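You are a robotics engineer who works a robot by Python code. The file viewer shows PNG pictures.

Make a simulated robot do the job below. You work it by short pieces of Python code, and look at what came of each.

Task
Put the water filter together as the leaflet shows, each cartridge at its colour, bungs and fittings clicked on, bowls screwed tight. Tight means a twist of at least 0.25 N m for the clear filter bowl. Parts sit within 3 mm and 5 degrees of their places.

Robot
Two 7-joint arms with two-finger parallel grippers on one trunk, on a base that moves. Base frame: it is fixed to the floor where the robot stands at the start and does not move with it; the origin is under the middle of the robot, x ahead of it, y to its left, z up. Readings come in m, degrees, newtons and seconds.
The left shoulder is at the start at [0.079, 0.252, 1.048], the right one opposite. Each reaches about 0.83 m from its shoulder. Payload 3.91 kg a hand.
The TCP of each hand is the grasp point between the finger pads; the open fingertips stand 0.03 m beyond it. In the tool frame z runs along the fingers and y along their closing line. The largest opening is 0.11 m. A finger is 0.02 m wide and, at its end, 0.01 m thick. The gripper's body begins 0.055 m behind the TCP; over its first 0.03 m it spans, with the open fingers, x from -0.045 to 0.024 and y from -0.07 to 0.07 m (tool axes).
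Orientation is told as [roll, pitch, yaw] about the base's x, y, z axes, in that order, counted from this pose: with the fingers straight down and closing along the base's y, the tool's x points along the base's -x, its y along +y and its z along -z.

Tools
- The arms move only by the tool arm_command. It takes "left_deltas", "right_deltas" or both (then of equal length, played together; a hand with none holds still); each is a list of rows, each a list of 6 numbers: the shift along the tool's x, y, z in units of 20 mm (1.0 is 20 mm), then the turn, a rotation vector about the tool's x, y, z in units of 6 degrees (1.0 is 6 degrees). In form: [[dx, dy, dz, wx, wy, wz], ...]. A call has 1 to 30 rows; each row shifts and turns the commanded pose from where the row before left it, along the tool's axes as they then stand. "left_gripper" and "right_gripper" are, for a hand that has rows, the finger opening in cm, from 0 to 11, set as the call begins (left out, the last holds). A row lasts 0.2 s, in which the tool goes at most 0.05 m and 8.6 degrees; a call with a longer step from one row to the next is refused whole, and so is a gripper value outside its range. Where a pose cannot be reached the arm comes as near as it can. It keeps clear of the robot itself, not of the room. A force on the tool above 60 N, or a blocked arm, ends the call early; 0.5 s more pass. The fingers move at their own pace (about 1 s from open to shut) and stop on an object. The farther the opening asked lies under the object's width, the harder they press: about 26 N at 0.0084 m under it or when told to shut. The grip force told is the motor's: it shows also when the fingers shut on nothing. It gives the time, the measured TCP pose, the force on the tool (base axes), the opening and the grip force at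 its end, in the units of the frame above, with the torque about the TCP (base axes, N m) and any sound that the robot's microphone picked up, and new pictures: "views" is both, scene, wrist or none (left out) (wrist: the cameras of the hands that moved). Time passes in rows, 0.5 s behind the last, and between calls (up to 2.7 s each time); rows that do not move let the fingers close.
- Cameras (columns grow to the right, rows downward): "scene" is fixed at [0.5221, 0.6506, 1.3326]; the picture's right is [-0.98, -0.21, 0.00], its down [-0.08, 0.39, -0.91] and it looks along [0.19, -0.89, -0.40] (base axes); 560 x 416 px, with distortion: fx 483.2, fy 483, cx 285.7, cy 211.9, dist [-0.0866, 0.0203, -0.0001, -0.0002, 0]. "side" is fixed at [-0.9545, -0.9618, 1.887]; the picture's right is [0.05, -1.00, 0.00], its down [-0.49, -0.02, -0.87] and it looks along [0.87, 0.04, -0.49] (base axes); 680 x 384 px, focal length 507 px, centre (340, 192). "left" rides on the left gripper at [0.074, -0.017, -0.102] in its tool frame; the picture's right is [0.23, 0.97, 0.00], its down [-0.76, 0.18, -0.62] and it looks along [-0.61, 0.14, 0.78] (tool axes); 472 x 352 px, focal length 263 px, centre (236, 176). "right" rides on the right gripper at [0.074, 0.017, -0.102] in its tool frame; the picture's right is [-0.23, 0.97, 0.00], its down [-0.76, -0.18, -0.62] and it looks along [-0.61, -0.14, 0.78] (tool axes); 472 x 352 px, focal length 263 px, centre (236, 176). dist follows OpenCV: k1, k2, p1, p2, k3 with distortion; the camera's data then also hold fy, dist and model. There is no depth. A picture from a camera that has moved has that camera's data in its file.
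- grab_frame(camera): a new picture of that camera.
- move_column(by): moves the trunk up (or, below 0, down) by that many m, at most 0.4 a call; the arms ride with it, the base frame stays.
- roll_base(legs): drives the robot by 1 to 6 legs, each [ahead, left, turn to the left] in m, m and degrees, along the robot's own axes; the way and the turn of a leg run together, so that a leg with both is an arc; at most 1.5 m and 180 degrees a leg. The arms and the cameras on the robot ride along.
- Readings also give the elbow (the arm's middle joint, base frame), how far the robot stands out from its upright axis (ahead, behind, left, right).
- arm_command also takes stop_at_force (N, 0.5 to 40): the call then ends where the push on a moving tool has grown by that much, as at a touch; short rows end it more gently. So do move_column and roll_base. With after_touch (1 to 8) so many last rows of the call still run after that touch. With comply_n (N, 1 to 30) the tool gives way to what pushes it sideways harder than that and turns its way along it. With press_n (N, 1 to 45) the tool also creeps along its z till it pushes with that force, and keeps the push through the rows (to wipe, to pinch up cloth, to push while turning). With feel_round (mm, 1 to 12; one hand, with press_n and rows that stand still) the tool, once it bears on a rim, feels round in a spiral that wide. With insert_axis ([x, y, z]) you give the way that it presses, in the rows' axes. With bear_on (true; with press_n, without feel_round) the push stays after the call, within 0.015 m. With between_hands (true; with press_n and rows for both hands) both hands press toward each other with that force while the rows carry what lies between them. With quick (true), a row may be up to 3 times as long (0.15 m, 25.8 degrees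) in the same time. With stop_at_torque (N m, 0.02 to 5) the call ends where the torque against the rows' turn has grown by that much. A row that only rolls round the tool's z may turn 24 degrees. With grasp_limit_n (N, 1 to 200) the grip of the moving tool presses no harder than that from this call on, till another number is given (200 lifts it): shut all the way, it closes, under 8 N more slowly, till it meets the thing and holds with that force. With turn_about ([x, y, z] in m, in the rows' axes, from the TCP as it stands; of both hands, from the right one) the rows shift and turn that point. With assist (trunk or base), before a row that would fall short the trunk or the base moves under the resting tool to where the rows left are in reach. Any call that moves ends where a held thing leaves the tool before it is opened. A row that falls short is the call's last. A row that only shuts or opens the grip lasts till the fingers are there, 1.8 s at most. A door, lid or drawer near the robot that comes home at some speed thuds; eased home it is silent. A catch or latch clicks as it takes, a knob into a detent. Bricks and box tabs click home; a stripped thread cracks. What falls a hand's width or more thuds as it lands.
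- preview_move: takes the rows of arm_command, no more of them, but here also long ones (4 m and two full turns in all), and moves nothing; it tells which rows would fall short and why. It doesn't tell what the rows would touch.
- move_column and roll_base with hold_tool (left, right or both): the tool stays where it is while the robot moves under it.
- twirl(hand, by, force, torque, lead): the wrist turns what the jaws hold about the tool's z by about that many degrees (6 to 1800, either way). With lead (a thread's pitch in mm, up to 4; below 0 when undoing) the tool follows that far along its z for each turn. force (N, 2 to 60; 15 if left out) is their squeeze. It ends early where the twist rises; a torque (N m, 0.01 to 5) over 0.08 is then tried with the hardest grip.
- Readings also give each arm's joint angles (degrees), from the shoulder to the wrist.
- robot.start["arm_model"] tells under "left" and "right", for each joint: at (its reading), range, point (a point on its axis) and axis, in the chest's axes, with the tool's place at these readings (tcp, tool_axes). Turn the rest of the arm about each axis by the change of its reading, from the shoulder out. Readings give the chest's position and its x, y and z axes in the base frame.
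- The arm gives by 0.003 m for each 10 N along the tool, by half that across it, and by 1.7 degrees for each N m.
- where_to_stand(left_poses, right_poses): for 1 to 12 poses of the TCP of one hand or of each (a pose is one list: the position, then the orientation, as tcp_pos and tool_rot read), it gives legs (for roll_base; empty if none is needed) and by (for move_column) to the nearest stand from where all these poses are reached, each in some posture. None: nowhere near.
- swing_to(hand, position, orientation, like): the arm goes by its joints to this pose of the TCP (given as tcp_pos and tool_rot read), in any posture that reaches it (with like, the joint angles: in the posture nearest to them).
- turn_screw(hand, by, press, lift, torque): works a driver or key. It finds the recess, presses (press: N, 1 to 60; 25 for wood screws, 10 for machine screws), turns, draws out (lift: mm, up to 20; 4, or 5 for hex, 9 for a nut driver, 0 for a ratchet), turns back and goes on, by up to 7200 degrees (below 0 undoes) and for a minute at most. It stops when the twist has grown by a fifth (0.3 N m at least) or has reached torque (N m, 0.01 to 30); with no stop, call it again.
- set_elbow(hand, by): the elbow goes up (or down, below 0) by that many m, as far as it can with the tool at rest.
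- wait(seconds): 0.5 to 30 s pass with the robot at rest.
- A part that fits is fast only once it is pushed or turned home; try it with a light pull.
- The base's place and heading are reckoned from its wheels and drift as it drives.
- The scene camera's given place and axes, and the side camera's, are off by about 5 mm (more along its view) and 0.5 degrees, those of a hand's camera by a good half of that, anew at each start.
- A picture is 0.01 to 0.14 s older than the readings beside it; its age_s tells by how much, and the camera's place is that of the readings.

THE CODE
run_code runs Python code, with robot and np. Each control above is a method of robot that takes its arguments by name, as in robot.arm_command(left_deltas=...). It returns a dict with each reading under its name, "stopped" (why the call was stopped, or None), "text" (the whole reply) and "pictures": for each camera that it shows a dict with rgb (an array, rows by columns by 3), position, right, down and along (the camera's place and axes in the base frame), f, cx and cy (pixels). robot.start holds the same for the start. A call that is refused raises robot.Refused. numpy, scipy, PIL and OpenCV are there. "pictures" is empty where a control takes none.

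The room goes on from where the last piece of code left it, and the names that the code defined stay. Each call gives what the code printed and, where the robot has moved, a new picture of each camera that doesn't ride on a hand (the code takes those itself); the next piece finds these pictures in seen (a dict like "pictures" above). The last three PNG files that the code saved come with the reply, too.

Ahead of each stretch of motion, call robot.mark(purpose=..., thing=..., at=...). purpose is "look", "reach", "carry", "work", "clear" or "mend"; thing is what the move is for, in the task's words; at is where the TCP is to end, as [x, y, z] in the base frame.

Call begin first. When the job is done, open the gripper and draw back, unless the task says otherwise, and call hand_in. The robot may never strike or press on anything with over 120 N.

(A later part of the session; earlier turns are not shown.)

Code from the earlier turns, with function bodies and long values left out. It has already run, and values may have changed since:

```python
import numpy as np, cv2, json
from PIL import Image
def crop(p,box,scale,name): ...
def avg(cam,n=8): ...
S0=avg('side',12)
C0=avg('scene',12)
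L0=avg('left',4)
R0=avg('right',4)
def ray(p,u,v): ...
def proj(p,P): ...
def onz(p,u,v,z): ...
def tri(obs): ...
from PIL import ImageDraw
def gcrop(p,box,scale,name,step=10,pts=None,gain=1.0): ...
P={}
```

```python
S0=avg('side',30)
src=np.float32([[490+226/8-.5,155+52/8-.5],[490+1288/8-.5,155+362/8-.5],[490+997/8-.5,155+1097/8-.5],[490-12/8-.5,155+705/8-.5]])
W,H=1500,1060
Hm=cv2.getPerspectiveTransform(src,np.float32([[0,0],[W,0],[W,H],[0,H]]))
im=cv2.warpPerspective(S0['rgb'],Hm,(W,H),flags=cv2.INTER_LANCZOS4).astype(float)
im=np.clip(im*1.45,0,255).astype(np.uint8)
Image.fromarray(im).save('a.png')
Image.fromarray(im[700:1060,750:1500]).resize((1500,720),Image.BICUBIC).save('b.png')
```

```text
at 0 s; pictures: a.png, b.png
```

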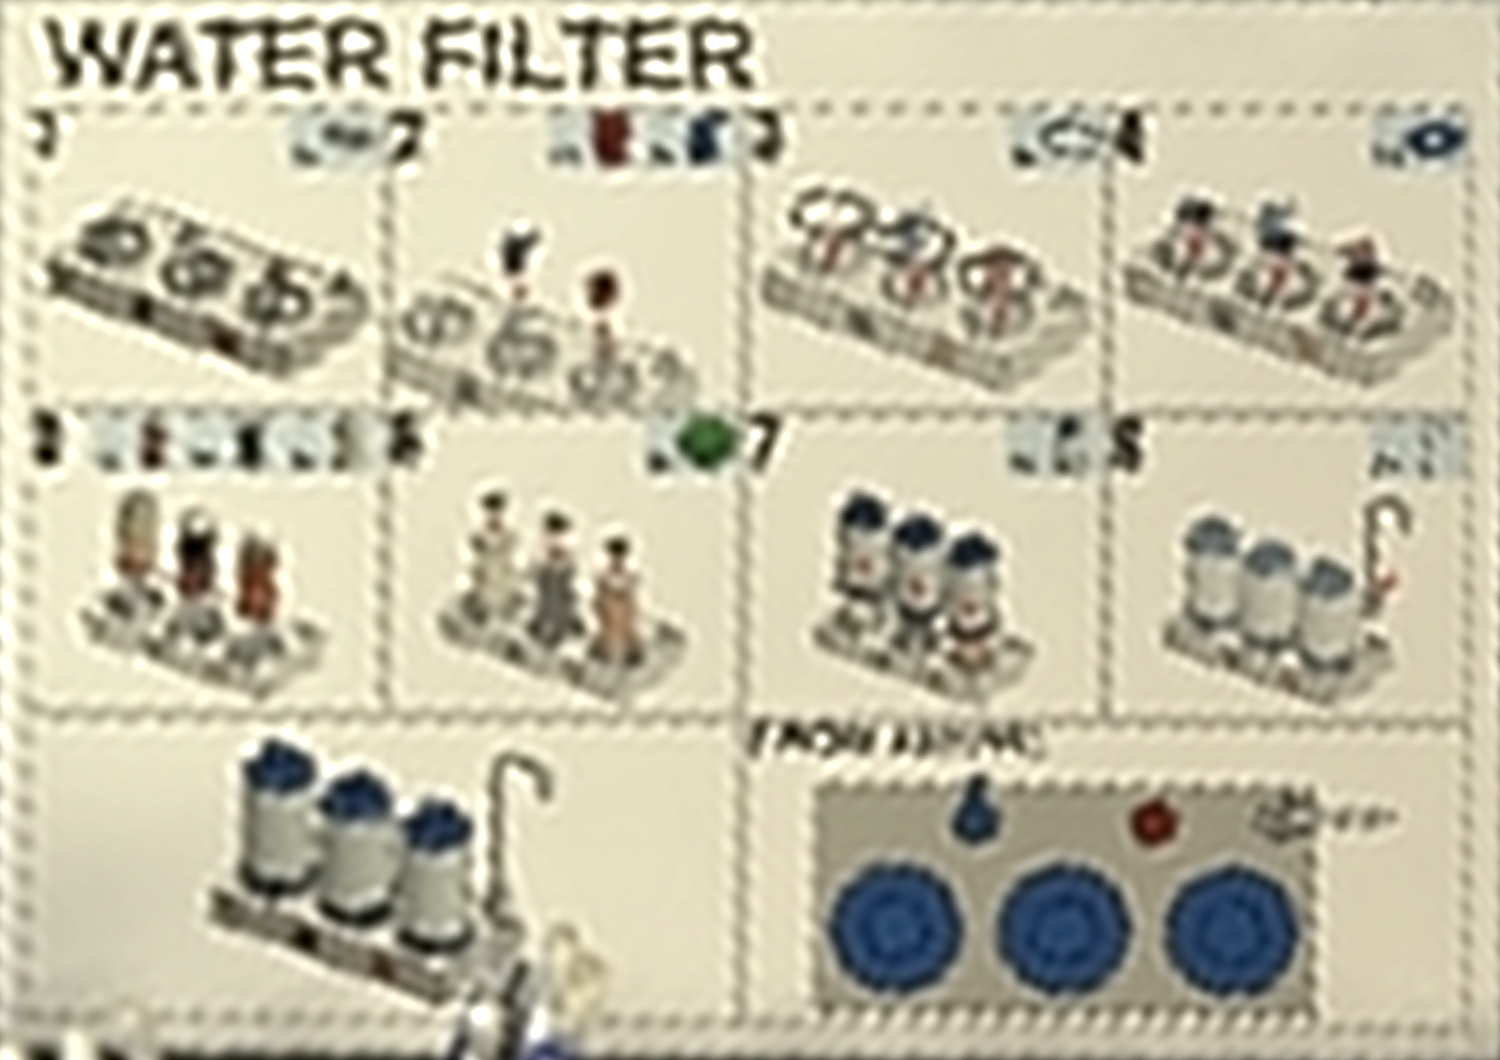

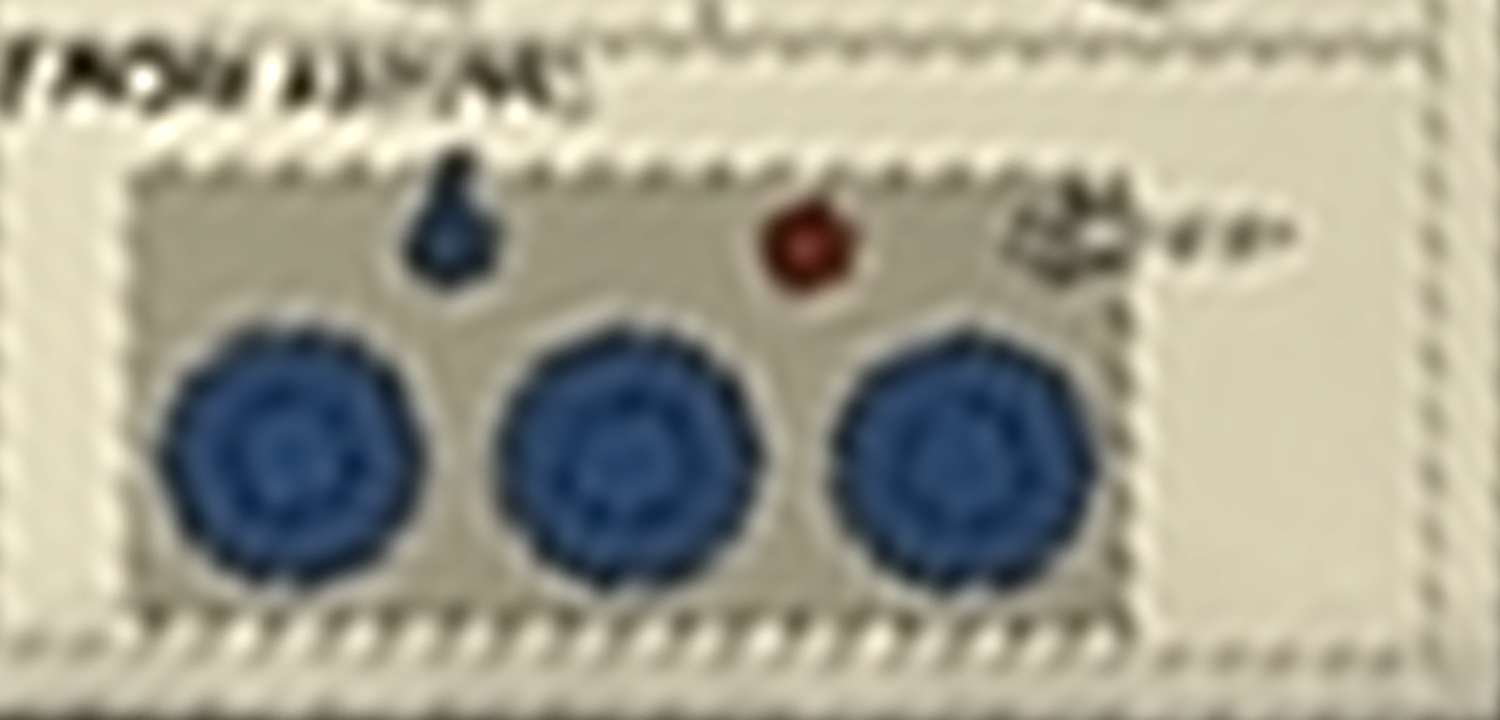

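```python
def wts(l=None,r=None):
    kw={}
    if l: kw['left_poses']=l
    if r: kw['right_poses']=r
    try:
        o=robot.where_to_stand(**kw); print(o['text']); return o
    except robot.Refused as e: print('ref',e)
wts(r=[[0.81,0.153,0.92,0,0,0]])
wts(r=[[0.81,0.153,0.92,0,0,0],[0.735,-0.97,0.88,0,0,0]])
wts(r=[[0.81,0.153,0.92,0,0,0],[0.85,-0.56,0.88,0,0,0]])
wts(r=[[0.735,-0.97,0.88,0,0,0]])
wts(r=[[0.735,-0.97,0.88,0,0,0],[0.97,-0.6,0.95,0,0,0],[0.926,-0.77,1.0,0,0,0],[0.84,-0.87,1.0,0,0,0]])
wts(l=[[0.81,0.153,0.92,0,0,0]],r=[[0.735,-0.97,0.88,0,0,0]])
print(robot.preview_move(right_deltas=[[-15,0,15,0,0,0]])['text'])
print(robot.preview_move(right_deltas=[[-15,0,15,0,0,0],[-5,0,0,0,0,0],[-5,0,0,0,0,0]])['text'])
```

```text
legs: [[0.3, 0.15, 0.0]]
by: 0.0
legs: None
by: None
legs: [[0.3, -0.075, 0.0], [0.0, 0.0, 30.0]]
by: 0.0
legs: None
by: None
legs: None
by: None
legs: None
by: None
every row is in reach
right hand would fall short: row 2, 3 (row 2: the arm is stretched; short by 0.097 m and 0.0 degrees; no clear posture reaches the last pose from here; it does with the base 0.3 m ahead and 0.0 to the left; with assist the robot looks for a place from which the rows are in reach)
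at 0 s; pictures: scene, side
```

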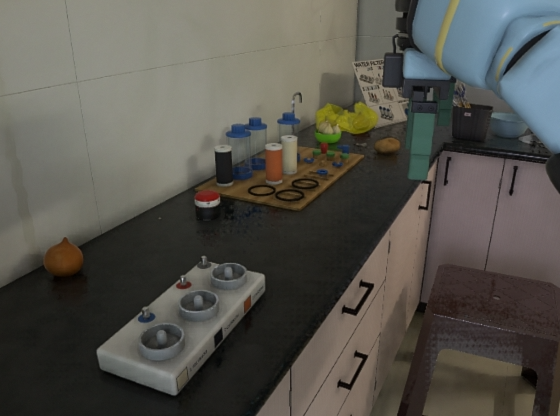

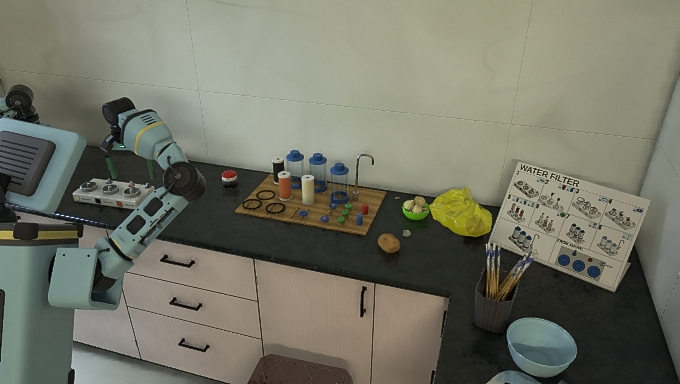

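```python
gcrop(C0,(385,245,560,416),6,'a.png',gain=1.8)
gcrop(S0,(230,330,370,384),8,'b.png',gain=1.5)
gcrop(R0,(0,0,240,110),5,'c.png',gain=1.3)
```

```text
at 0 s; pictures: a.png, b.png, c.png
```

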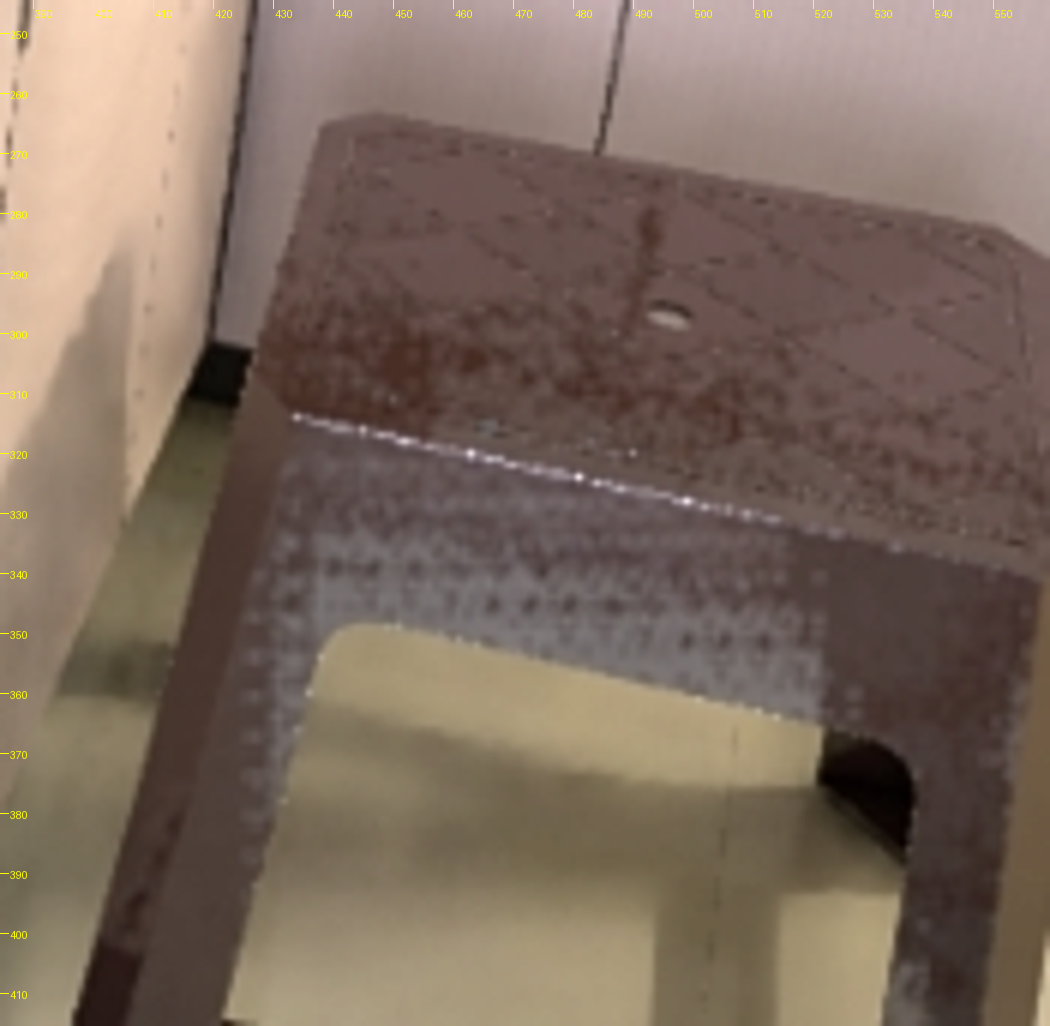

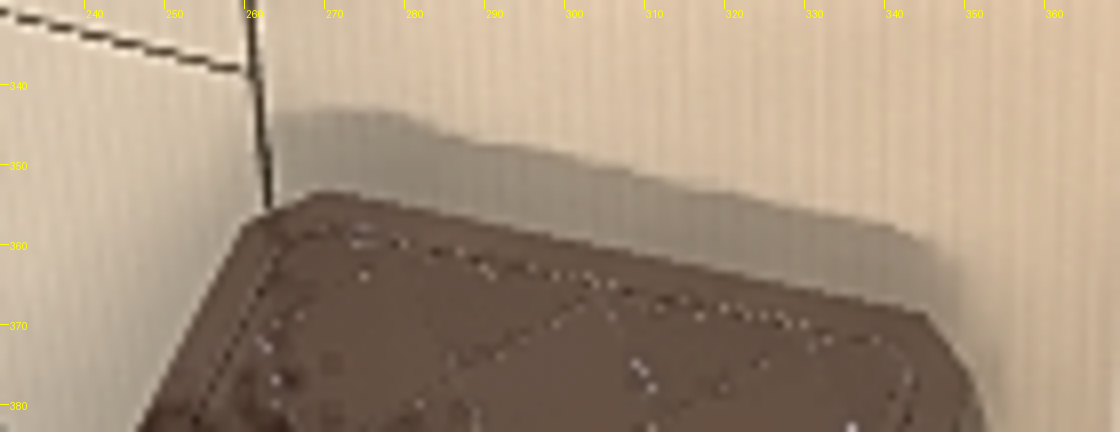

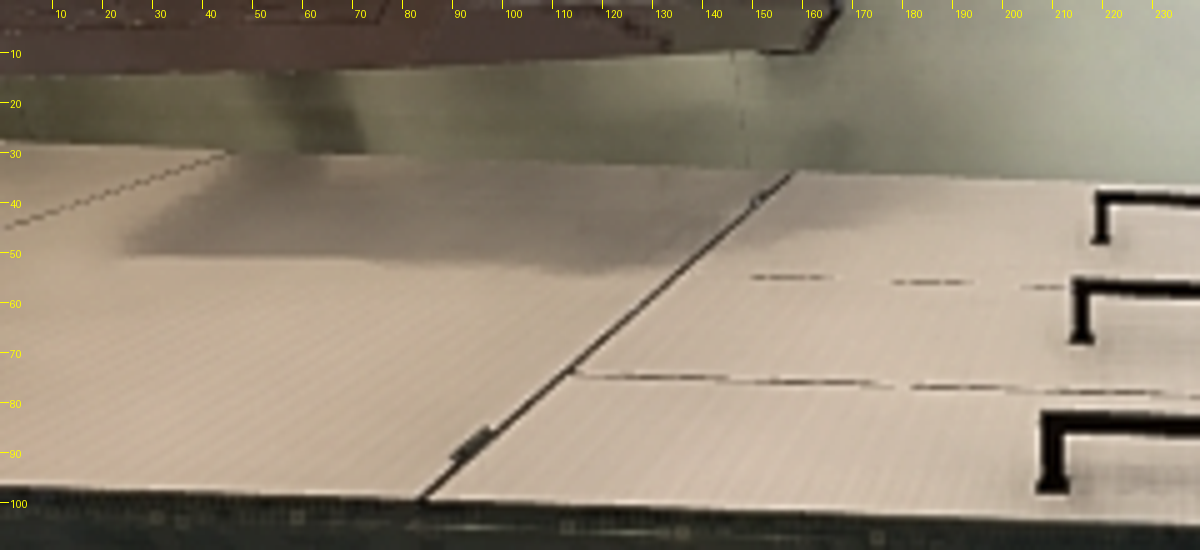

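```python
th=np.radians(-14.0)
NN=np.array([np.cos(th),np.sin(th),0]); TT=np.array([-np.sin(th),np.cos(th),0])
def nt(X): return np.array([X@NN,X@TT,X[2]]).round(3)
def fromnt(n,t,z=0): return n*NN+t*TT+np.array([0,0,z])
for obs in ([(C0,433,314),(S0,260,358)],[(C0,427,307),(S0,269.5,353.5)],[(C0,438,266),(S0,344.5,368.5)],[(C0,446,263.5),(S0,352,378)]):
    X,e=tri(obs); print(X.round(3),nt(X),np.round(e,3))
print('seat near-left outer',nt(onz(C0,558,341,0.46)))
print('foot',nt(onz(R0,162,9.5,0.0)),nt(onz(R0,167,2,0.0)))
for obs in ([(C0,372,286),(S0,193,262),(R0,210,84)],[(C0,345,310),(S0,161,258),(R0,266,86)]):
    X,e=tri(obs); print('handle',X.round(3),nt(X),np.round(e,3))
for k,v in P.items(): print(k,nt(v))
print('edge',[nt(onz(S0,u,v,0.835)) for u,v in[(100,226),(255,256),(448,292),(448,384)]])
```

```text
[ 0.335 -0.609  0.466] [ 0.472 -0.51   0.466] [0.004 0.004]
[ 0.353 -0.64   0.47 ] [ 0.497 -0.536  0.47 ] [0.002 0.002]
[ 0.301 -0.915  0.465] [ 0.513 -0.815  0.465] [0.001 0.001]
[ 0.268 -0.944  0.46 ] [ 0.488 -0.851  0.46 ] [0.004 0.004]
seat near-left outer [ 0.123 -0.542  0.46 ]
foot [ 0.538 -0.443 -0.   ] [ 0.512 -0.418  0.   ]
handle [ 0.529 -0.331  0.725] [ 0.594 -0.193  0.725] [0.006 0.011 0.006]
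handle [ 0.566 -0.209  0.724] [ 0.6   -0.065  0.724] [0.012 0.005 0.01 ]
black [ 1.089 -0.346  0.955]
orange [ 0.968 -0.424  0.955]
cream [ 0.966 -0.524  0.954]
bowlA [ 1.086 -0.427  0.999]
bowlB [ 1.086 -0.527  1.   ]
bowlC [ 1.025 -0.638  0.999]
ringA [ 0.962 -0.338  0.847]
ringB [ 0.868 -0.326  0.856]
ringC [ 0.867 -0.423  0.854]
washA [ 0.861 -0.546  0.858]
washB [ 0.846 -0.638  0.858]
washC [ 0.947 -0.64   0.858]
bungA [ 0.849 -0.699  0.867]
bungB [ 0.899 -0.699  0.867]
bungC [ 0.949 -0.7    0.865]
red [ 0.949 -0.766  0.876]
elbow [ 0.869 -0.764  0.879]
taptip [ 1.041 -0.769  1.011]
taptop [ 1.039 -0.735  1.049]
b_fl [ 0.815 -0.275  0.844]
b_fr [ 0.815 -0.804  0.842]
b_bl [ 1.145 -0.274  0.844]
jar [ 1.012 -0.15   0.891]
edge [array([0.58 , 0.17 , 0.835]), array([ 0.578, -0.472,  0.835]), array([ 0.581, -1.131,  0.835]), array([ 0.227, -1.17 ,  0.835])]
at 0 s; pictures: none, as the robot has not moved
```

```python
for x in (0.72,0.74,0.76,0.78,0.80,0.83,0.86):
  for z in (0.88,1.0):
    print(x,z,robot.preview_move(right_deltas=[[-(x-0.4194)/.02,0,(1.1816-z)/.02,0,0,0]])['text'])
for x in (0.75,0.8,0.85,0.9):
    wts(r=[[x,-0.25,0.88,0,0,0]])
for z in (0.7,0.6,0.5,0.4,0.3,0.2):
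  for x in (0.6,0.7,0.8):
    print(x,z,end=' ');wts(r=[[x,-0.25,z,0,0,0]])
```

```text
0.72 0.88 every row is in reach
0.72 1.0 right hand would fall short: row 1 (row 1: the arm is stretched; short by 0.017 m and 0.0 degrees; no clear posture reaches the last pose from here; it does with the base 0.1 m ahead and 0.0 to the left; it does with the tool turned by [21.0, -21.0, 0.0] degrees about the base axes; with assist the robot looks for a place from which the rows are in reach)
0.74 0.88 right hand would fall short: row 1 (row 1: the arm is stretched; short by 0.025 m and 0.0 degrees; no clear posture reaches the last pose from here; it does with the base 0.1 m ahead and 0.0 to the left; it does with the tool turned by [21.0, -21.0, 0.0] degrees about the base axes; with assist the robot looks for a place from which the rows are in reach)
0.74 1.0 right hand would fall short: row 1 (row 1: the arm is stretched; short by 0.043 m and 0.0 degrees; no clear posture reaches the last pose from here; it does with the base 0.1 m ahead and 0.0 to the left; it does with the tool turned by [0.0, -30.0, 0.0] degrees about the base axes; with assist the robot looks for a place from which the rows are in reach)
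0.76 0.88 right hand would fall short: row 1 (row 1: the arm is stretched; short by 0.052 m and 0.0 degrees; no clear posture reaches the last pose from here; it does with the base 0.1 m ahead and 0.0 to the left; it does with the tool turned by [0.0, -30.0, 0.0] degrees about the base axes; with assist the robot looks for a place from which the rows are in reach)
0.76 1.0 right hand would fall short: row 1 (row 1: the arm is stretched; short by 0.069 m and 0.0 degrees; no clear posture reaches the last pose from here; it does with the base 0.1 m ahead and 0.0 to the left; it does with the tool turned by [0.0, -30.0, 0.0] degrees about the base axes; with assist the robot looks for a place from which the rows are in reach)
0.78 0.88 right hand would fall short: row 1 (row 1: the arm is stretched; short by 0.079 m and 0.0 degrees; no clear posture reaches the last pose from here; it does with the base 0.1 m ahead and 0.0 to the left and the trunk moved by -0.15; with assist the robot looks for a place from which the rows are in reach)
0.78 1.0 right hand would fall short: row 1 (row 1: the arm is stretched; short by 0.095 m and 0.0 degrees; no clear posture reaches the last pose from here; it does with the base 0.2 m ahead and 0.0 to the left; with assist the robot looks for a place from which the rows are in reach)
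0.8 0.88 right hand would fall short: row 1 (row 1: the arm is stretched; short by 0.106 m and 0.0 degrees; no clear posture reaches the last pose from here; it does with the base 0.2 m ahead and 0.0 to the left; with assist the robot looks for a place from which the rows are in reach)
0.8 1.0 right hand would fall short: row 1 (row 1: the arm is stretched; short by 0.119 m and 0.0 degrees; no clear posture reaches the last pose from here; it does with the base 0.2 m ahead and 0.0 to the left; with assist the robot looks for a place from which the rows are in reach)
0.83 0.88 right hand would fall short: row 1 (row 1: the arm is stretched; short by 0.144 m and 0.0 degrees; no clear posture reaches the last pose from here; it does with the base 0.2 m ahead and 0.0 to the left; with assist the robot looks for a place from which the rows are in reach)
0.83 1.0 right hand would fall short: row 1 (row 1: the arm is stretched; short by 0.153 m and 0.0 degrees; no clear posture reaches the last pose from here; it does with the base 0.2 m ahead and 0.0 to the left; with assist the robot looks for a place from which the rows are in reach)
0.86 0.88 right hand would fall short: row 1 (row 1: the arm is stretched; short by 0.18 m and 0.0 degrees; no clear posture reaches the last pose from here; it does with the base 0.2 m ahead and 0.0 to the left; with assist the robot looks for a place from which the rows are in reach)
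0.86 1.0 right hand would fall short: row 1 (row 1: the arm is stretched; short by 0.188 m and 0.0 degrees; no clear posture reaches the last pose from here; it does with the base 0.2 m ahead and 0.0 to the left; with assist the robot looks for a place from which the rows are in reach)
legs: [[0.15, 0.0, 0.0]]
by: -0.1
legs: [[0.225, 0.0, 0.0]]
by: 0.0
legs: [[0.3, 0.0, 0.0]]
by: 0.0
legs: [[0.3, 0.0, 0.0]]
by: -0.1
0.6 0.7 legs: []
by: -0.1
0.7 0.7 legs: [[0.15, 0.0, 0.0]]
by: 0.0
0.8 0.7 legs: [[0.225, 0.0, 0.0]]
by: -0.1
0.6 0.6 legs: [[0.075, 0.0, 0.0]]
by: 0.0
0.7 0.6 legs: [[0.075, 0.0, 0.0]]
by: -0.2
0.8 0.6 legs: [[0.225, 0.0, 0.0]]
by: -0.1
0.6 0.5 legs: []
by: -0.2
0.7 0.5 legs: [[0.075, 0.0, 0.0]]
by: -0.2
0.8 0.5 legs: [[0.15, 0.0, 0.0]]
by: -0.3
0.6 0.4 legs: []
by: -0.3
0.7 0.4 legs: [[0.075, 0.0, 0.0]]
by: -0.3
0.8 0.4 legs: [[0.225, 0.0, 0.0]]
by: -0.2
0.6 0.3 legs: []
by: -0.3
0.7 0.3 legs: [[0.15, 0.0, 0.0]]
by: -0.3
0.8 0.3 legs: [[0.225, 0.0, 0.0]]
by: -0.3
0.6 0.2 legs: [[0.075, 0.0, 0.0]]
by: -0.3
0.7 0.2 legs: [[0.225, 0.0, 0.0]]
by: -0.3
0.8 0.2 legs: [[0.225, 0.0, 0.0], [0.0, 0.0, 15.0]]
by: -0.3
at 0 s; pictures: scene, side
```

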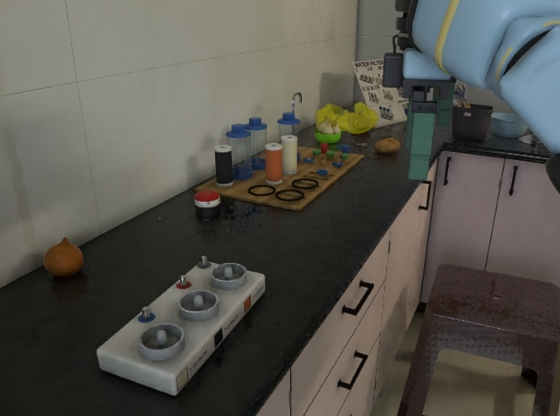

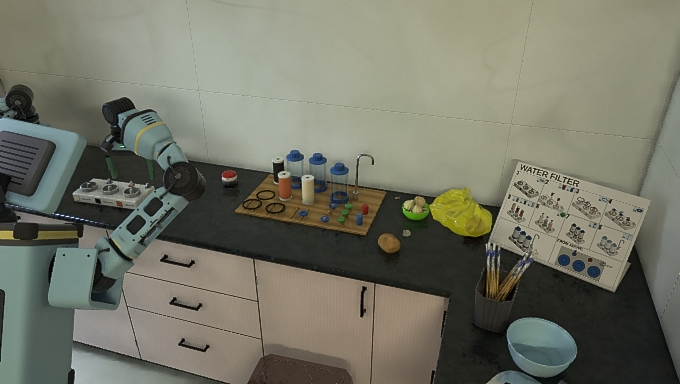

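```python
from scipy.spatial.transform import Rotation as Ro
from scipy.optimize import least_squares
R0m=np.diag([-1.,1,-1])
def rpy2R(r): return Ro.from_euler('xyz',r,degrees=True).as_matrix()@R0m
def R2rpy(R): return Ro.from_matrix(R@R0m.T).as_euler('xyz',degrees=True)
AM=robot.start['arm_model']
def rodr(a,t):
    K=np.array([[0,-a[2],a[1]],[a[2],0,-a[0]],[-a[1],a[0],0]]); return np.eye(3)+np.sin(t)*K+(1-np.cos(t))*K@K
_AM={h:dict(at=np.array(m['at']),pt=np.array(m['point']),ax=np.array(m['axis'])/np.linalg.norm(m['axis'],axis=1)[:,None],tcp=np.array(m['tcp']),ta=np.array(m['tool_axes']).T,rng=np.array(m['range'])) for h,m in AM.items()}
def fk(h,q,full=False):
    m=_AM[h]; R=np.eye(3); p=np.zeros(3); pts=[];axs=[]
    for i in range(7):
        pts.append(R@m['pt'][i]+p); axs.append(R@m['ax'][i])
        Ri=rodr(m['ax'][i],np.radians(q[i]-m['at'][i])); p=p+R@(m['pt'][i]-Ri@m['pt'][i]); R=R@Ri
    out=(R@m['tcp']+p,R@m['ta'])
    return out+(np.array(pts),np.array(axs)) if full else out
st=robot.start
Cp=np.array(st['chest position']);Ca=np.array(st['chest axes']).T
for h in('left','right'):
    p,R=fk(h,st[h+'_joint angles']); print(Cp+Ca@p,st[h+'_tcp_pos'],R2rpy(Ca@R))
    p,R,pts,axs=fk(h,np.zeros(7),True); print(pts.round(3),axs.round(2),p.round(3),R.round(2))
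def pv(h,pos,R,cur=None):
    p0=np.array(st[h+'_tcp_pos']);Rc=rpy2R(st[h+'_tool_rot'])
    d=Rc.T@(np.array(pos)-p0)/.02; w=Ro.from_matrix(Rc.T@R).as_rotvec(degrees=True)/6
    return robot.preview_move(**{h+'_deltas':[list(d)+list(w)]})['text']
for x,y,z in [(0.35,-0.25,0.3),(0.3,-0.25,0.27),(0.2,-0.25,0.26),(0.1,-0.25,0.25),(0.1,-0.35,0.25),(0.25,-0.15,0.28),(0.35,-0.1,0.32)]:
    print(x,y,z,pv('right',(x,y,z),rpy2R([0,-10,0])))
```

```text
[0.47754516 0.08556642 1.19710533] [0.4783, 0.0861, 1.1968] [0.01199072 0.02029276 0.14081674]
[[ 0.02   0.182  0.   ]
 [ 0.02   0.252  0.   ]
 [ 0.02   0.252 -0.1  ]
 [ 0.05   0.252 -0.333]
 [ 0.02   0.252 -0.431]
 [ 0.02   0.252 -0.64 ]
 [ 0.02   0.252 -0.695]] [[ 0. -1.  0.]
 [ 1.  0. -0.]
 [ 0.  0.  1.]
 [ 0. -1.  0.]
 [ 0.  0.  1.]
 [ 0. -1.  0.]
 [ 0.  0.  1.]] [ 0.02   0.252 -0.83 ] [[-1.  0. -0.]
 [-0.  1. -0.]
 [ 0.  0. -1.]]
[ 0.41803048 -0.2453584   1.18304769] [0.4194, -0.2441, 1.1816] [-0.00126604  0.01435279  0.03379807]
[[ 0.02  -0.182  0.   ]
 [ 0.02  -0.252  0.   ]
 [ 0.02  -0.252 -0.1  ]
 [ 0.05  -0.252 -0.333]
 [ 0.02  -0.252 -0.431]
 [ 0.02  -0.252 -0.64 ]
 [ 0.02  -0.252 -0.695]] [[ 0. -1.  0.]
 [-1.  0.  0.]
 [-0. -0. -1.]
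 [-0. -1.  0.]
 [-0. -0. -1.]
 [-0. -1.  0.]
 [-0. -0. -1.]] [ 0.02  -0.252 -0.83 ] [[-1.  0. -0.]
 [ 0.  1. -0.]
 [ 0. -0. -1.]]
0.35 -0.25 0.3 every row is in reach
0.3 -0.25 0.27 every row is in reach
0.2 -0.25 0.26 right hand would fall short: row 1 (row 1: joint 4 at its end (1 is at the shoulder); short by 0.624 m and 7.0 degrees; another posture of the arm reaches the last pose; with assist the robot looks for a place from which the rows are in reach)
0.1 -0.25 0.25 right hand would fall short: row 1 (row 1: joint 4 at its end (1 is at the shoulder); short by 0.721 m and 7.0 degrees; another posture of the arm reaches the last pose; with assist the robot looks for a place from which the rows are in reach)
0.1 -0.35 0.25 right hand would fall short: row 1 (row 1: joint 4 at its end (1 is at the shoulder); short by 0.724 m and 7.0 degrees; another posture of the arm reaches the last pose; with assist the robot looks for a place from which the rows are in reach)
0.25 -0.15 0.28 right hand would fall short: row 1 (row 1: the arm would meet the robot's body; short by 0.053 m and 1.0 degrees; no clear posture reaches the last pose from here; it does with the base 0.071 m ahead and 0.071 to the left; with assist the robot looks for a place from which the rows are in reach)
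0.35 -0.1 0.32 every row is in reach
at 0 s; pictures: scene, side
```

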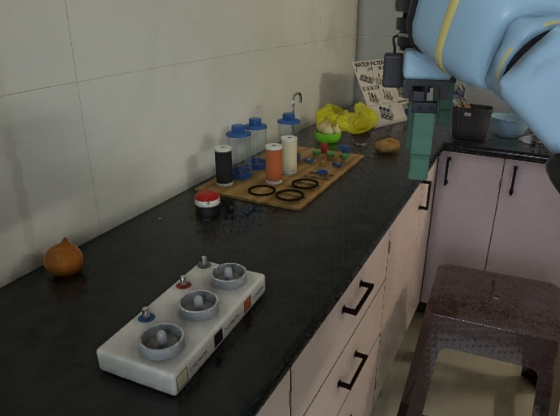

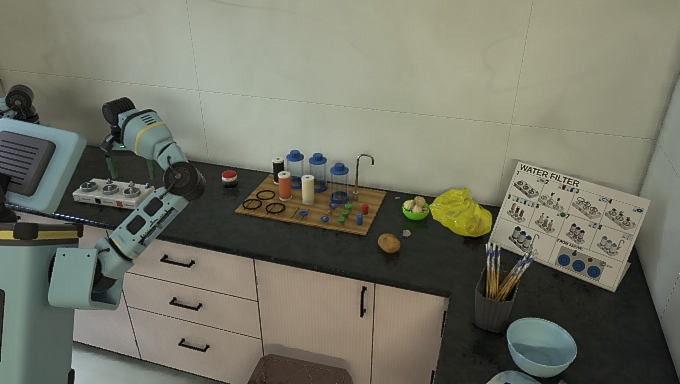

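```python
def ik(h,p,R,q0,Cp_,Ca_,w=1e-3):
    m=_AM[h]; pl=Ca_.T@(np.array(p)-Cp_); Rl=Ca_.T@R; q0=np.clip(np.array(q0,float),m['rng'][:,0]+1.01,m['rng'][:,1]-1.01)
    def f(q):
        a,b=fk(h,q); return np.r_[(a-pl)*100,Ro.from_matrix(b@Rl.T).as_rotvec()*20,w*(q-q0)]
    o=least_squares(f,q0,bounds=(m['rng'][:,0]+1,m['rng'][:,1]-1),max_nfev=60)
    return o.x,np.linalg.norm(o.fun[:3])/100,np.degrees(np.linalg.norm(o.fun[3:6])/20)
qL=st['left_joint angles']
for pos,rp in [((0.36,0.28,0.95),(0,0,-90)),((0.36,0.25,0.95),(0,0,-60)),((0.40,0.2,0.98),(0,0,-90)),((0.36,0.30,0.9),(0,0,-90))]:
    q,e,er=ik('left',pos,rpy2R(rp),qL,Cp,Ca); pts=fk('left',q,True)[2]
    print(pos,rp,q.round(0),round(e,4),round(er,1),(Cp+Ca@pts[3]).round(3)); print(pv('left',pos,rpy2R(rp)))
```

```text
(0.36, 0.28, 0.95) (0, 0, -90) [ 114.   56.  -57.  142.  -76.  114. -171.] 0.0435 13.9 [0.283 0.515 1.032]
left hand would fall short: row 1 (row 1: joint 6, 7 at its end (1 is at the shoulder); short by 0.07 m and 18.0 degrees; another posture of the arm reaches the last pose; with assist the robot looks for a place from which the rows are in reach)
(0.36, 0.25, 0.95) (0, 0, -60) [ 139.   63.  -87.  136.  -73.   96. -166.] 0.0 0.0 [0.248 0.535 1.098]
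every row is in reach
(0.4, 0.2, 0.98) (0, 0, -90) [ 120.   43.  -61.  130.  -76.  114. -171.] 0.029 10.3 [0.342 0.457 1.047]
left hand would fall short: row 1 (row 1: joint 6, 7 at its end (1 is at the shoulder); short by 0.041 m and 14.0 degrees; another posture of the arm reaches the last pose; with assist the robot looks for a place from which the rows are in reach)
(0.36, 0.3, 0.9) (0, 0, -90) [ 108.   58.  -62.  143.  -85.  114. -171.] 0.049 17.8 [0.274 0.519 1.01 ]
left hand would fall short: row 1 (row 1: joint 6, 7 at its end (1 is at the shoulder); short by 0.091 m and 21.0 degrees; another posture of the arm reaches the last pose; with assist the robot looks for a place from which the rows are in reach)
at 0 s; pictures: scene, side
```

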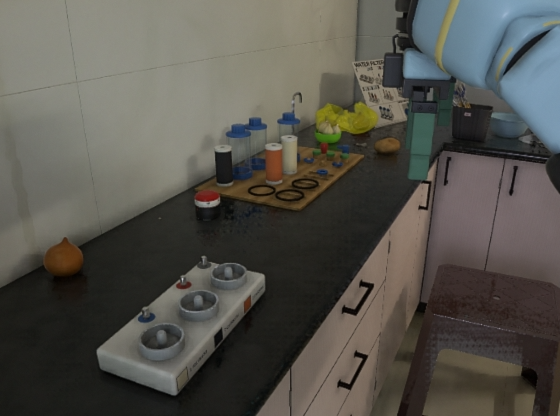

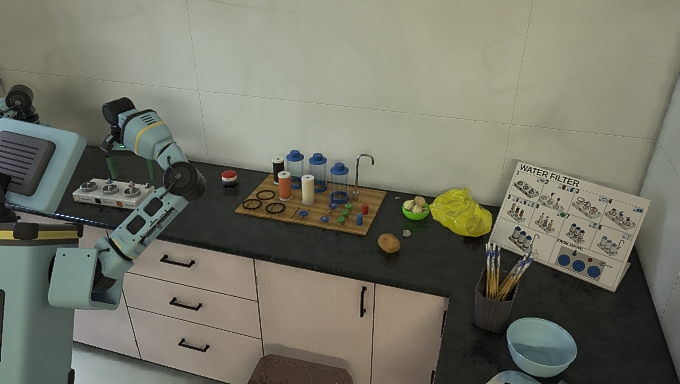

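```python
from scipy.spatial.transform import Slerp
ST=dict(st)
def upd(o):
    for k,v in o.items():
        if k not in('pictures','text'): ST[k]=v
    return o
def cur(h): return np.array(ST[h+'_tcp_pos'],float),rpy2R(ST[h+'_tool_rot'])
def rv(R): return Ro.from_matrix(R).as_rotvec()
def ex(w): return Ro.from_rotvec(w).as_matrix()
def lerp(a,b,s): return a[0]+(b[0]-a[0])*s, a[1]@ex(rv(a[1].T@b[1])*s)
def path(poses,v=0.04,w=7.5,blend=0.04,n=None,ease=True):
    poses=[(np.array(p,float),R) for p,R in poses]
    dense=[poses[0]]
    L=[max(np.linalg.norm(b[0]-a[0]),1e-6) for a,b in zip(poses,poses[1:])]
    start=poses[0]
    for i in range(1,len(poses)):
        if i<len(poses)-1:
            a=lerp(poses[i],poses[i-1],min(.5,blend/L[i-1])); b=lerp(poses[i],poses[i+1],min(.5,blend/L[i]))
            for s in np.linspace(0,1,30)[1:]: dense.append(lerp(start,a,s))
            for s in np.linspace(0,1,20)[1:]: dense.append(lerp(lerp(a,poses[i],s),lerp(poses[i],b,s),s))
            start=b
        else:
            for s in np.linspace(0,1,30)[1:]: dense.append(lerp(start,poses[i],s))
    c=np.r_[0,np.cumsum([max(np.linalg.norm(b[0]-a[0])/v,np.degrees(np.linalg.norm(rv(a[1].T@b[1])))/w,1e-9) for a,b in zip(dense,dense[1:])])]
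    T=c[-1]
    if n is None: n=max(1,int(np.ceil(T+(1.2 if ease and T>1 else 0))))
    ws=np.ones(n)
    if ease and n>=3:
        ws[0]=.55; ws[-1]=.4
        if n>=5: ws[-2]=.85
    ss=np.cumsum(ws)/ws.sum()*T
    out=[]
    for s in ss:
        i=min(np.searchsorted(c,s,side='left'),len(c)-1); i=max(i,1)
        out.append(lerp(dense[i-1],dense[i],np.clip((s-c[i-1])/(c[i]-c[i-1]),0,1)))
    return out
def torows(p0,ps):
    rows=[];a=p0
    for b in ps:
        rows.append([float(x) for x in np.r_[a[1].T@(b[0]-a[0])/.02,np.degrees(rv(a[1].T@b[1]))/6]]); a=b
    return rows
def show(o,h):
    print(h,'t',o.get('time_s'),'pos',o[h+'_tcp_pos'],'rot',o[h+'_tool_rot'],'F',o[h+'_contact_force'],'T',o[h+'_torque'],'w',o[h+'_grip_width'],'gf',o[h+'_grip_force'],'q',o[h+'_joint angles'],'stopped:',o['stopped'])
    known=('time_s','left_','right_','trunk travel','robot x','stands out','chest ')
    for l in o['text'].split('\n'):
        if l and not l.startswith(known): print('  >>',l)
def plan(h,wps,**kw):
    p0=cur(h); return torows(p0,path([p0]+list(wps),**kw))
def prev(h,wps,**kw):
    rows=plan(h,wps,**kw); t=robot.preview_move(**{h+'_deltas':rows[:30]})['text']; print(len(rows),'rows:',t); return t
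def go(h,wps,grip=None,v=0.04,w=7.5,blend=0.04,n=None,ease=True,still=0,**kw):
    rows=plan(h,wps,v=v,w=w,blend=blend,n=n,ease=ease)+[[0.]*6]*still
    assert len(rows)<=30,len(rows)
    if grip is not None: kw[h+'_gripper']=grip
    o=upd(robot.arm_command(**{h+'_deltas':rows},**kw)); show(o,h)
    p,R=cur(h); print('  err mm',((p-np.array(wps[-1][0]))*1000).round(1),'deg',np.degrees(rv(R@wps[-1][1].T)).round(2),'rows',len(rows))
    return o
CAMT={}
for h in('left','right'):
    p,R=cur(h); c=st['pictures'][h]
    CAMT[h]=(R.T@(c['position']-p),R.T@np.array([c['right'],c['down'],c['along']]).T); print(CAMT[h])
def simcam(h,p,R):
    A=R@CAMT[h][1]; return dict(position=np.array(p)+R@CAMT[h][0],right=A[:,0],down=A[:,1],along=A[:,2],f=263.4,cx=236.,cy=176.)
pts_=[(0.31,0,0.2),(0.31,-0.28,0.2),(0.31,0.28,0.2),(0,-0.3,0.2),(0.22,-0.22,0.2),(0.4,-0.3,0.2)]
for pos,rp in [((0.38,0.28,0.90),(0,15,-50)),((0.38,0.30,0.90),(0,25,-30)),((0.36,0.30,0.90),(0,15,-60)),((0.38,0.28,0.88),(0,30,0)),((0.38,0.28,0.88),(0,25,-45))]:
    q,e,er=ik('left',pos,rpy2R(rp),qL,Cp,Ca)
    print(pos,rp,q.round(0),round(e,4),round(er,1),proj(simcam('left',pos,rpy2R(rp)),pts_).round(0).tolist()); prev('left',[(pos,rpy2R(rp))])
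```

```text
(array([ 0.0733, -0.0181, -0.1024]), array([[ 0.2285, -0.7608, -0.6074],
       [ 0.9736,  0.1793,  0.1416],
       [ 0.0012, -0.6238,  0.7816]]))
(array([ 0.07327109,  0.0168066 , -0.10237082]), array([[-0.2282996 , -0.76079079, -0.60755089],
       [ 0.97359997, -0.1767384 , -0.14462383],
       [ 0.00259926, -0.62450942,  0.78094877]]))
(0.38, 0.28, 0.9) (0, 15, -50) [ 136.   58.  -98.  128.  -78.  102. -160.] 0.0 0.0 [[135.0, 117.0], [74.0, 170.0], [207.0, 56.0], [-21.0, 96.0], [63.0, 138.0], [91.0, 193.0]]
11 rows: every row is in reach
(0.38, 0.3, 0.9) (0, 25, -30) [ 135.   58. -100.  120.  -71.  108. -146.] 0.0 0.0 [[111.0, 128.0], [20.0, 158.0], [200.0, 98.0], [-48.0, 51.0], [24.0, 122.0], [29.0, 188.0]]
11 rows: every row is in reach
(0.36, 0.3, 0.9) (0, 15, -60) [ 137.   63.  -98.  134.  -80.  103. -170.] 0.0 0.0 [[147.0, 140.0], [99.0, 199.0], [205.0, 70.0], [5.0, 145.0], [84.0, 171.0], [119.0, 217.0]]
11 rows: every row is in reach
(0.38, 0.28, 0.88) (0, 30, 0) [ 132.   58. -101.  114.  -62.  101. -123.] 0.0 0.0 [[118.0, 94.0], [9.0, 71.0], [215.0, 115.0], [11.0, -58.0], [37.0, 41.0], [-2.0, 103.0]]
11 rows: every row is in reach
(0.38, 0.28, 0.88) (0, 25, -45) [ 134.   53. -102.  123.  -76.  107. -155.] 0.0 0.0 [[123.0, 151.0], [48.0, 202.0], [201.0, 98.0], [-41.0, 118.0], [42.0, 167.0], [63.0, 228.0]]
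11 rows: every row is in reach
at 0 s; pictures: scene, side
```

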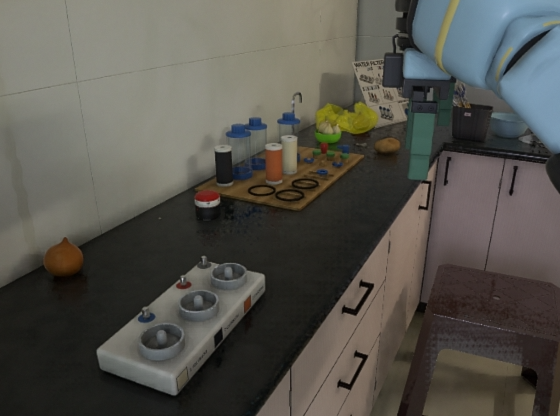

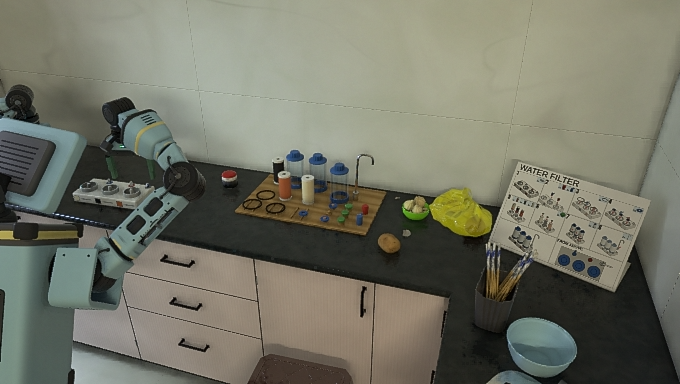

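```python
robot.mark(purpose='look',thing='gap between base, cabinet and stool',at=[0.38,0.28,0.92])
o=go('left',[((0.38,0.28,0.92),rpy2R((0,20,-50)))])
print(o['text'])
L1=avg('left',4); gcrop(L1,(0,0,472,352),2.7,'a.png',step=20,gain=1.2)
```

```text
left t 2.5 pos [0.38, 0.278, 0.9196] rot [-0.1, 20.1, -49.9] F [1.1, 0.0, -1.6] T [-0.02, 0.02, 0.0] w 0.11 gf 0.1 q [137.6, 54.9, -97.5, 125.6, -73.4, 107.5, -158.9] stopped: None
  >> left joints allow a turn about the tool's z of: [10.0, -340.0]
  err mm [ 0.  -2.  -0.4] deg [0.02 0.14 0.13] rows 10
time_s: 2.5
left_tcp_pos: [0.38, 0.278, 0.9196]
left_tool_rot: [-0.1, 20.1, -49.9]
left_contact_force: [1.1, 0.0, -1.6]
left_torque: [-0.02, 0.02, 0.0]
left_grip_width: 0.11
left_grip_force: 0.1
left_joint angles: [137.6, 54.9, -97.5, 125.6, -73.4, 107.5, -158.9]
left_elbow: [0.2879, 0.5074, 1.0991]
right_tcp_pos: [0.4194, -0.2442, 1.1815]
right_tool_rot: [0.1, 0.0, 0.1]
right_contact_force: [-0.1, -0.5, 0.7]
right_torque: [-0.01, -0.07, 0.02]
right_grip_width: 0.1099
right_grip_force: 0.0
right_joint angles: [167.0, 45.3, -90.5, 97.1, 126.9, -115.0, 60.1]
right_elbow: [0.2645, -0.4651, 1.2279]
left joints allow a turn about the tool's z of: [10.0, -340.0]
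trunk travel left (down, up): [-0.31, 0.205]
robot x, y, heading: [-0.0002, -0.0023, 0.2]
stands out: [0.475, 0.314, 0.574, 0.535]
chest position: [0.0627, 0.0007, 1.0589]
chest axes: [[0.8384, 0.0, -0.545], [0.0, 1.0, 0.0], [0.545, 0.0, 0.8384]]
at 2 s; pictures: scene, side, a.png
```

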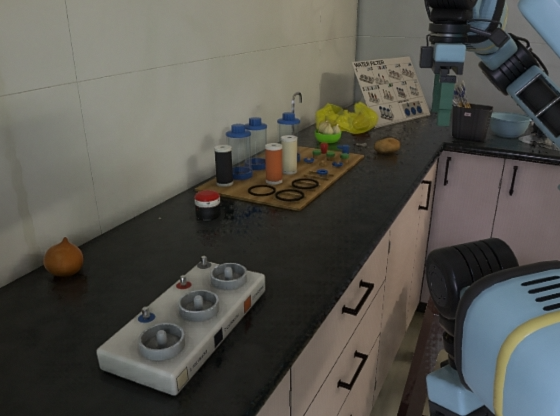

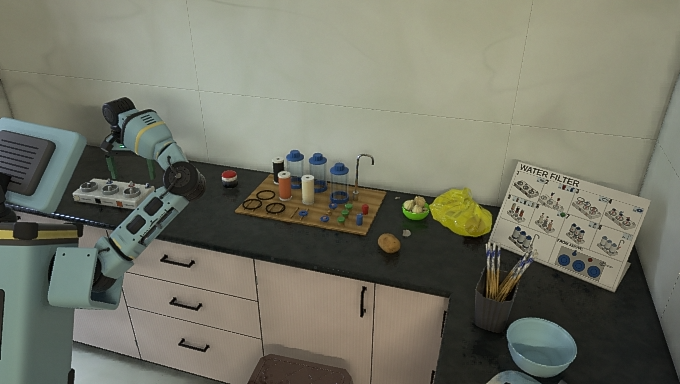

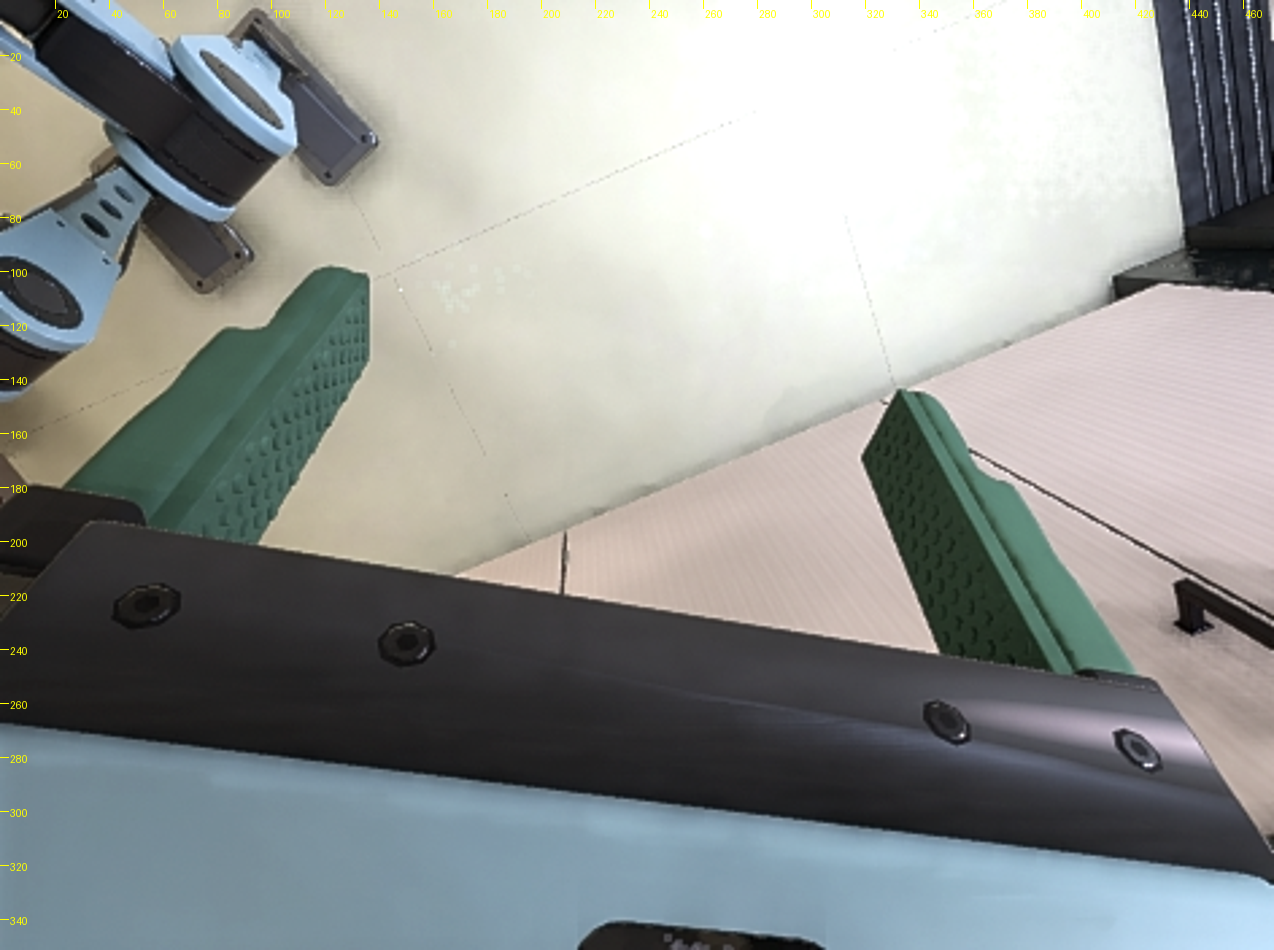

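```python
for n,(u,v) in dict(Ltoe1=(139,51),Ltoe2=(122,68),Lheel=(95,3),Rtoe1=(93,94),Rtoe2=(75,108),cab1=(170,212),cab2=(330,146)).items():
    X=onz(L1,u,v,0.02); print(n,X.round(3),nt(X))
for z in (0.35,0.4,0.45,0.5):
    print(z,[onz(L1,u,v,z).round(3) for u,v in[(108,52),(86,78),(97,66),(30,128),(2,146)]])
gcrop(L1,(0,0,160,160),7,'a.png')
gcrop(seen['side'],(0,90,220,384),3.5,'b.png',step=20)
```

```text
Ltoe1 [0.101 0.156 0.02 ] [0.06  0.176 0.02 ]
Ltoe2 [0.105 0.072 0.02 ] [0.084 0.095 0.02 ]
Lheel [-0.085  0.144  0.02 ] [-0.117  0.119  0.02 ]
Rtoe1 [ 0.105 -0.07   0.02 ] [ 0.119 -0.042  0.02 ]
Rtoe2 [ 0.1   -0.155  0.02 ] [ 0.135 -0.126  0.02 ]
cab1 [ 0.624 -0.175  0.02 ] [ 0.648 -0.019  0.02 ]
cab2 [0.811 0.517 0.02 ] [0.662 0.697 0.02 ]
0.35 [array([0.139, 0.143, 0.35 ]), array([0.148, 0.062, 0.35 ]), array([0.145, 0.101, 0.35 ]), array([ 0.147, -0.131,  0.35 ]), array([ 0.135, -0.219,  0.35 ])]
0.4 [array([0.154, 0.154, 0.4  ]), array([0.163, 0.078, 0.4  ]), array([0.16 , 0.115, 0.4  ]), array([ 0.161, -0.1  ,  0.4  ]), array([ 0.15 , -0.182,  0.4  ])]
0.45 [array([0.169, 0.165, 0.45 ]), array([0.177, 0.095, 0.45 ]), array([0.174, 0.129, 0.45 ]), array([ 0.176, -0.07 ,  0.45 ]), array([ 0.165, -0.145,  0.45 ])]
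0.5 [array([0.184, 0.175, 0.5  ]), array([0.191, 0.112, 0.5  ]), array([0.189, 0.143, 0.5  ]), array([ 0.19 , -0.039,  0.5  ]), array([ 0.181, -0.108,  0.5  ])]
at 2 s; pictures: a.png, b.png
```

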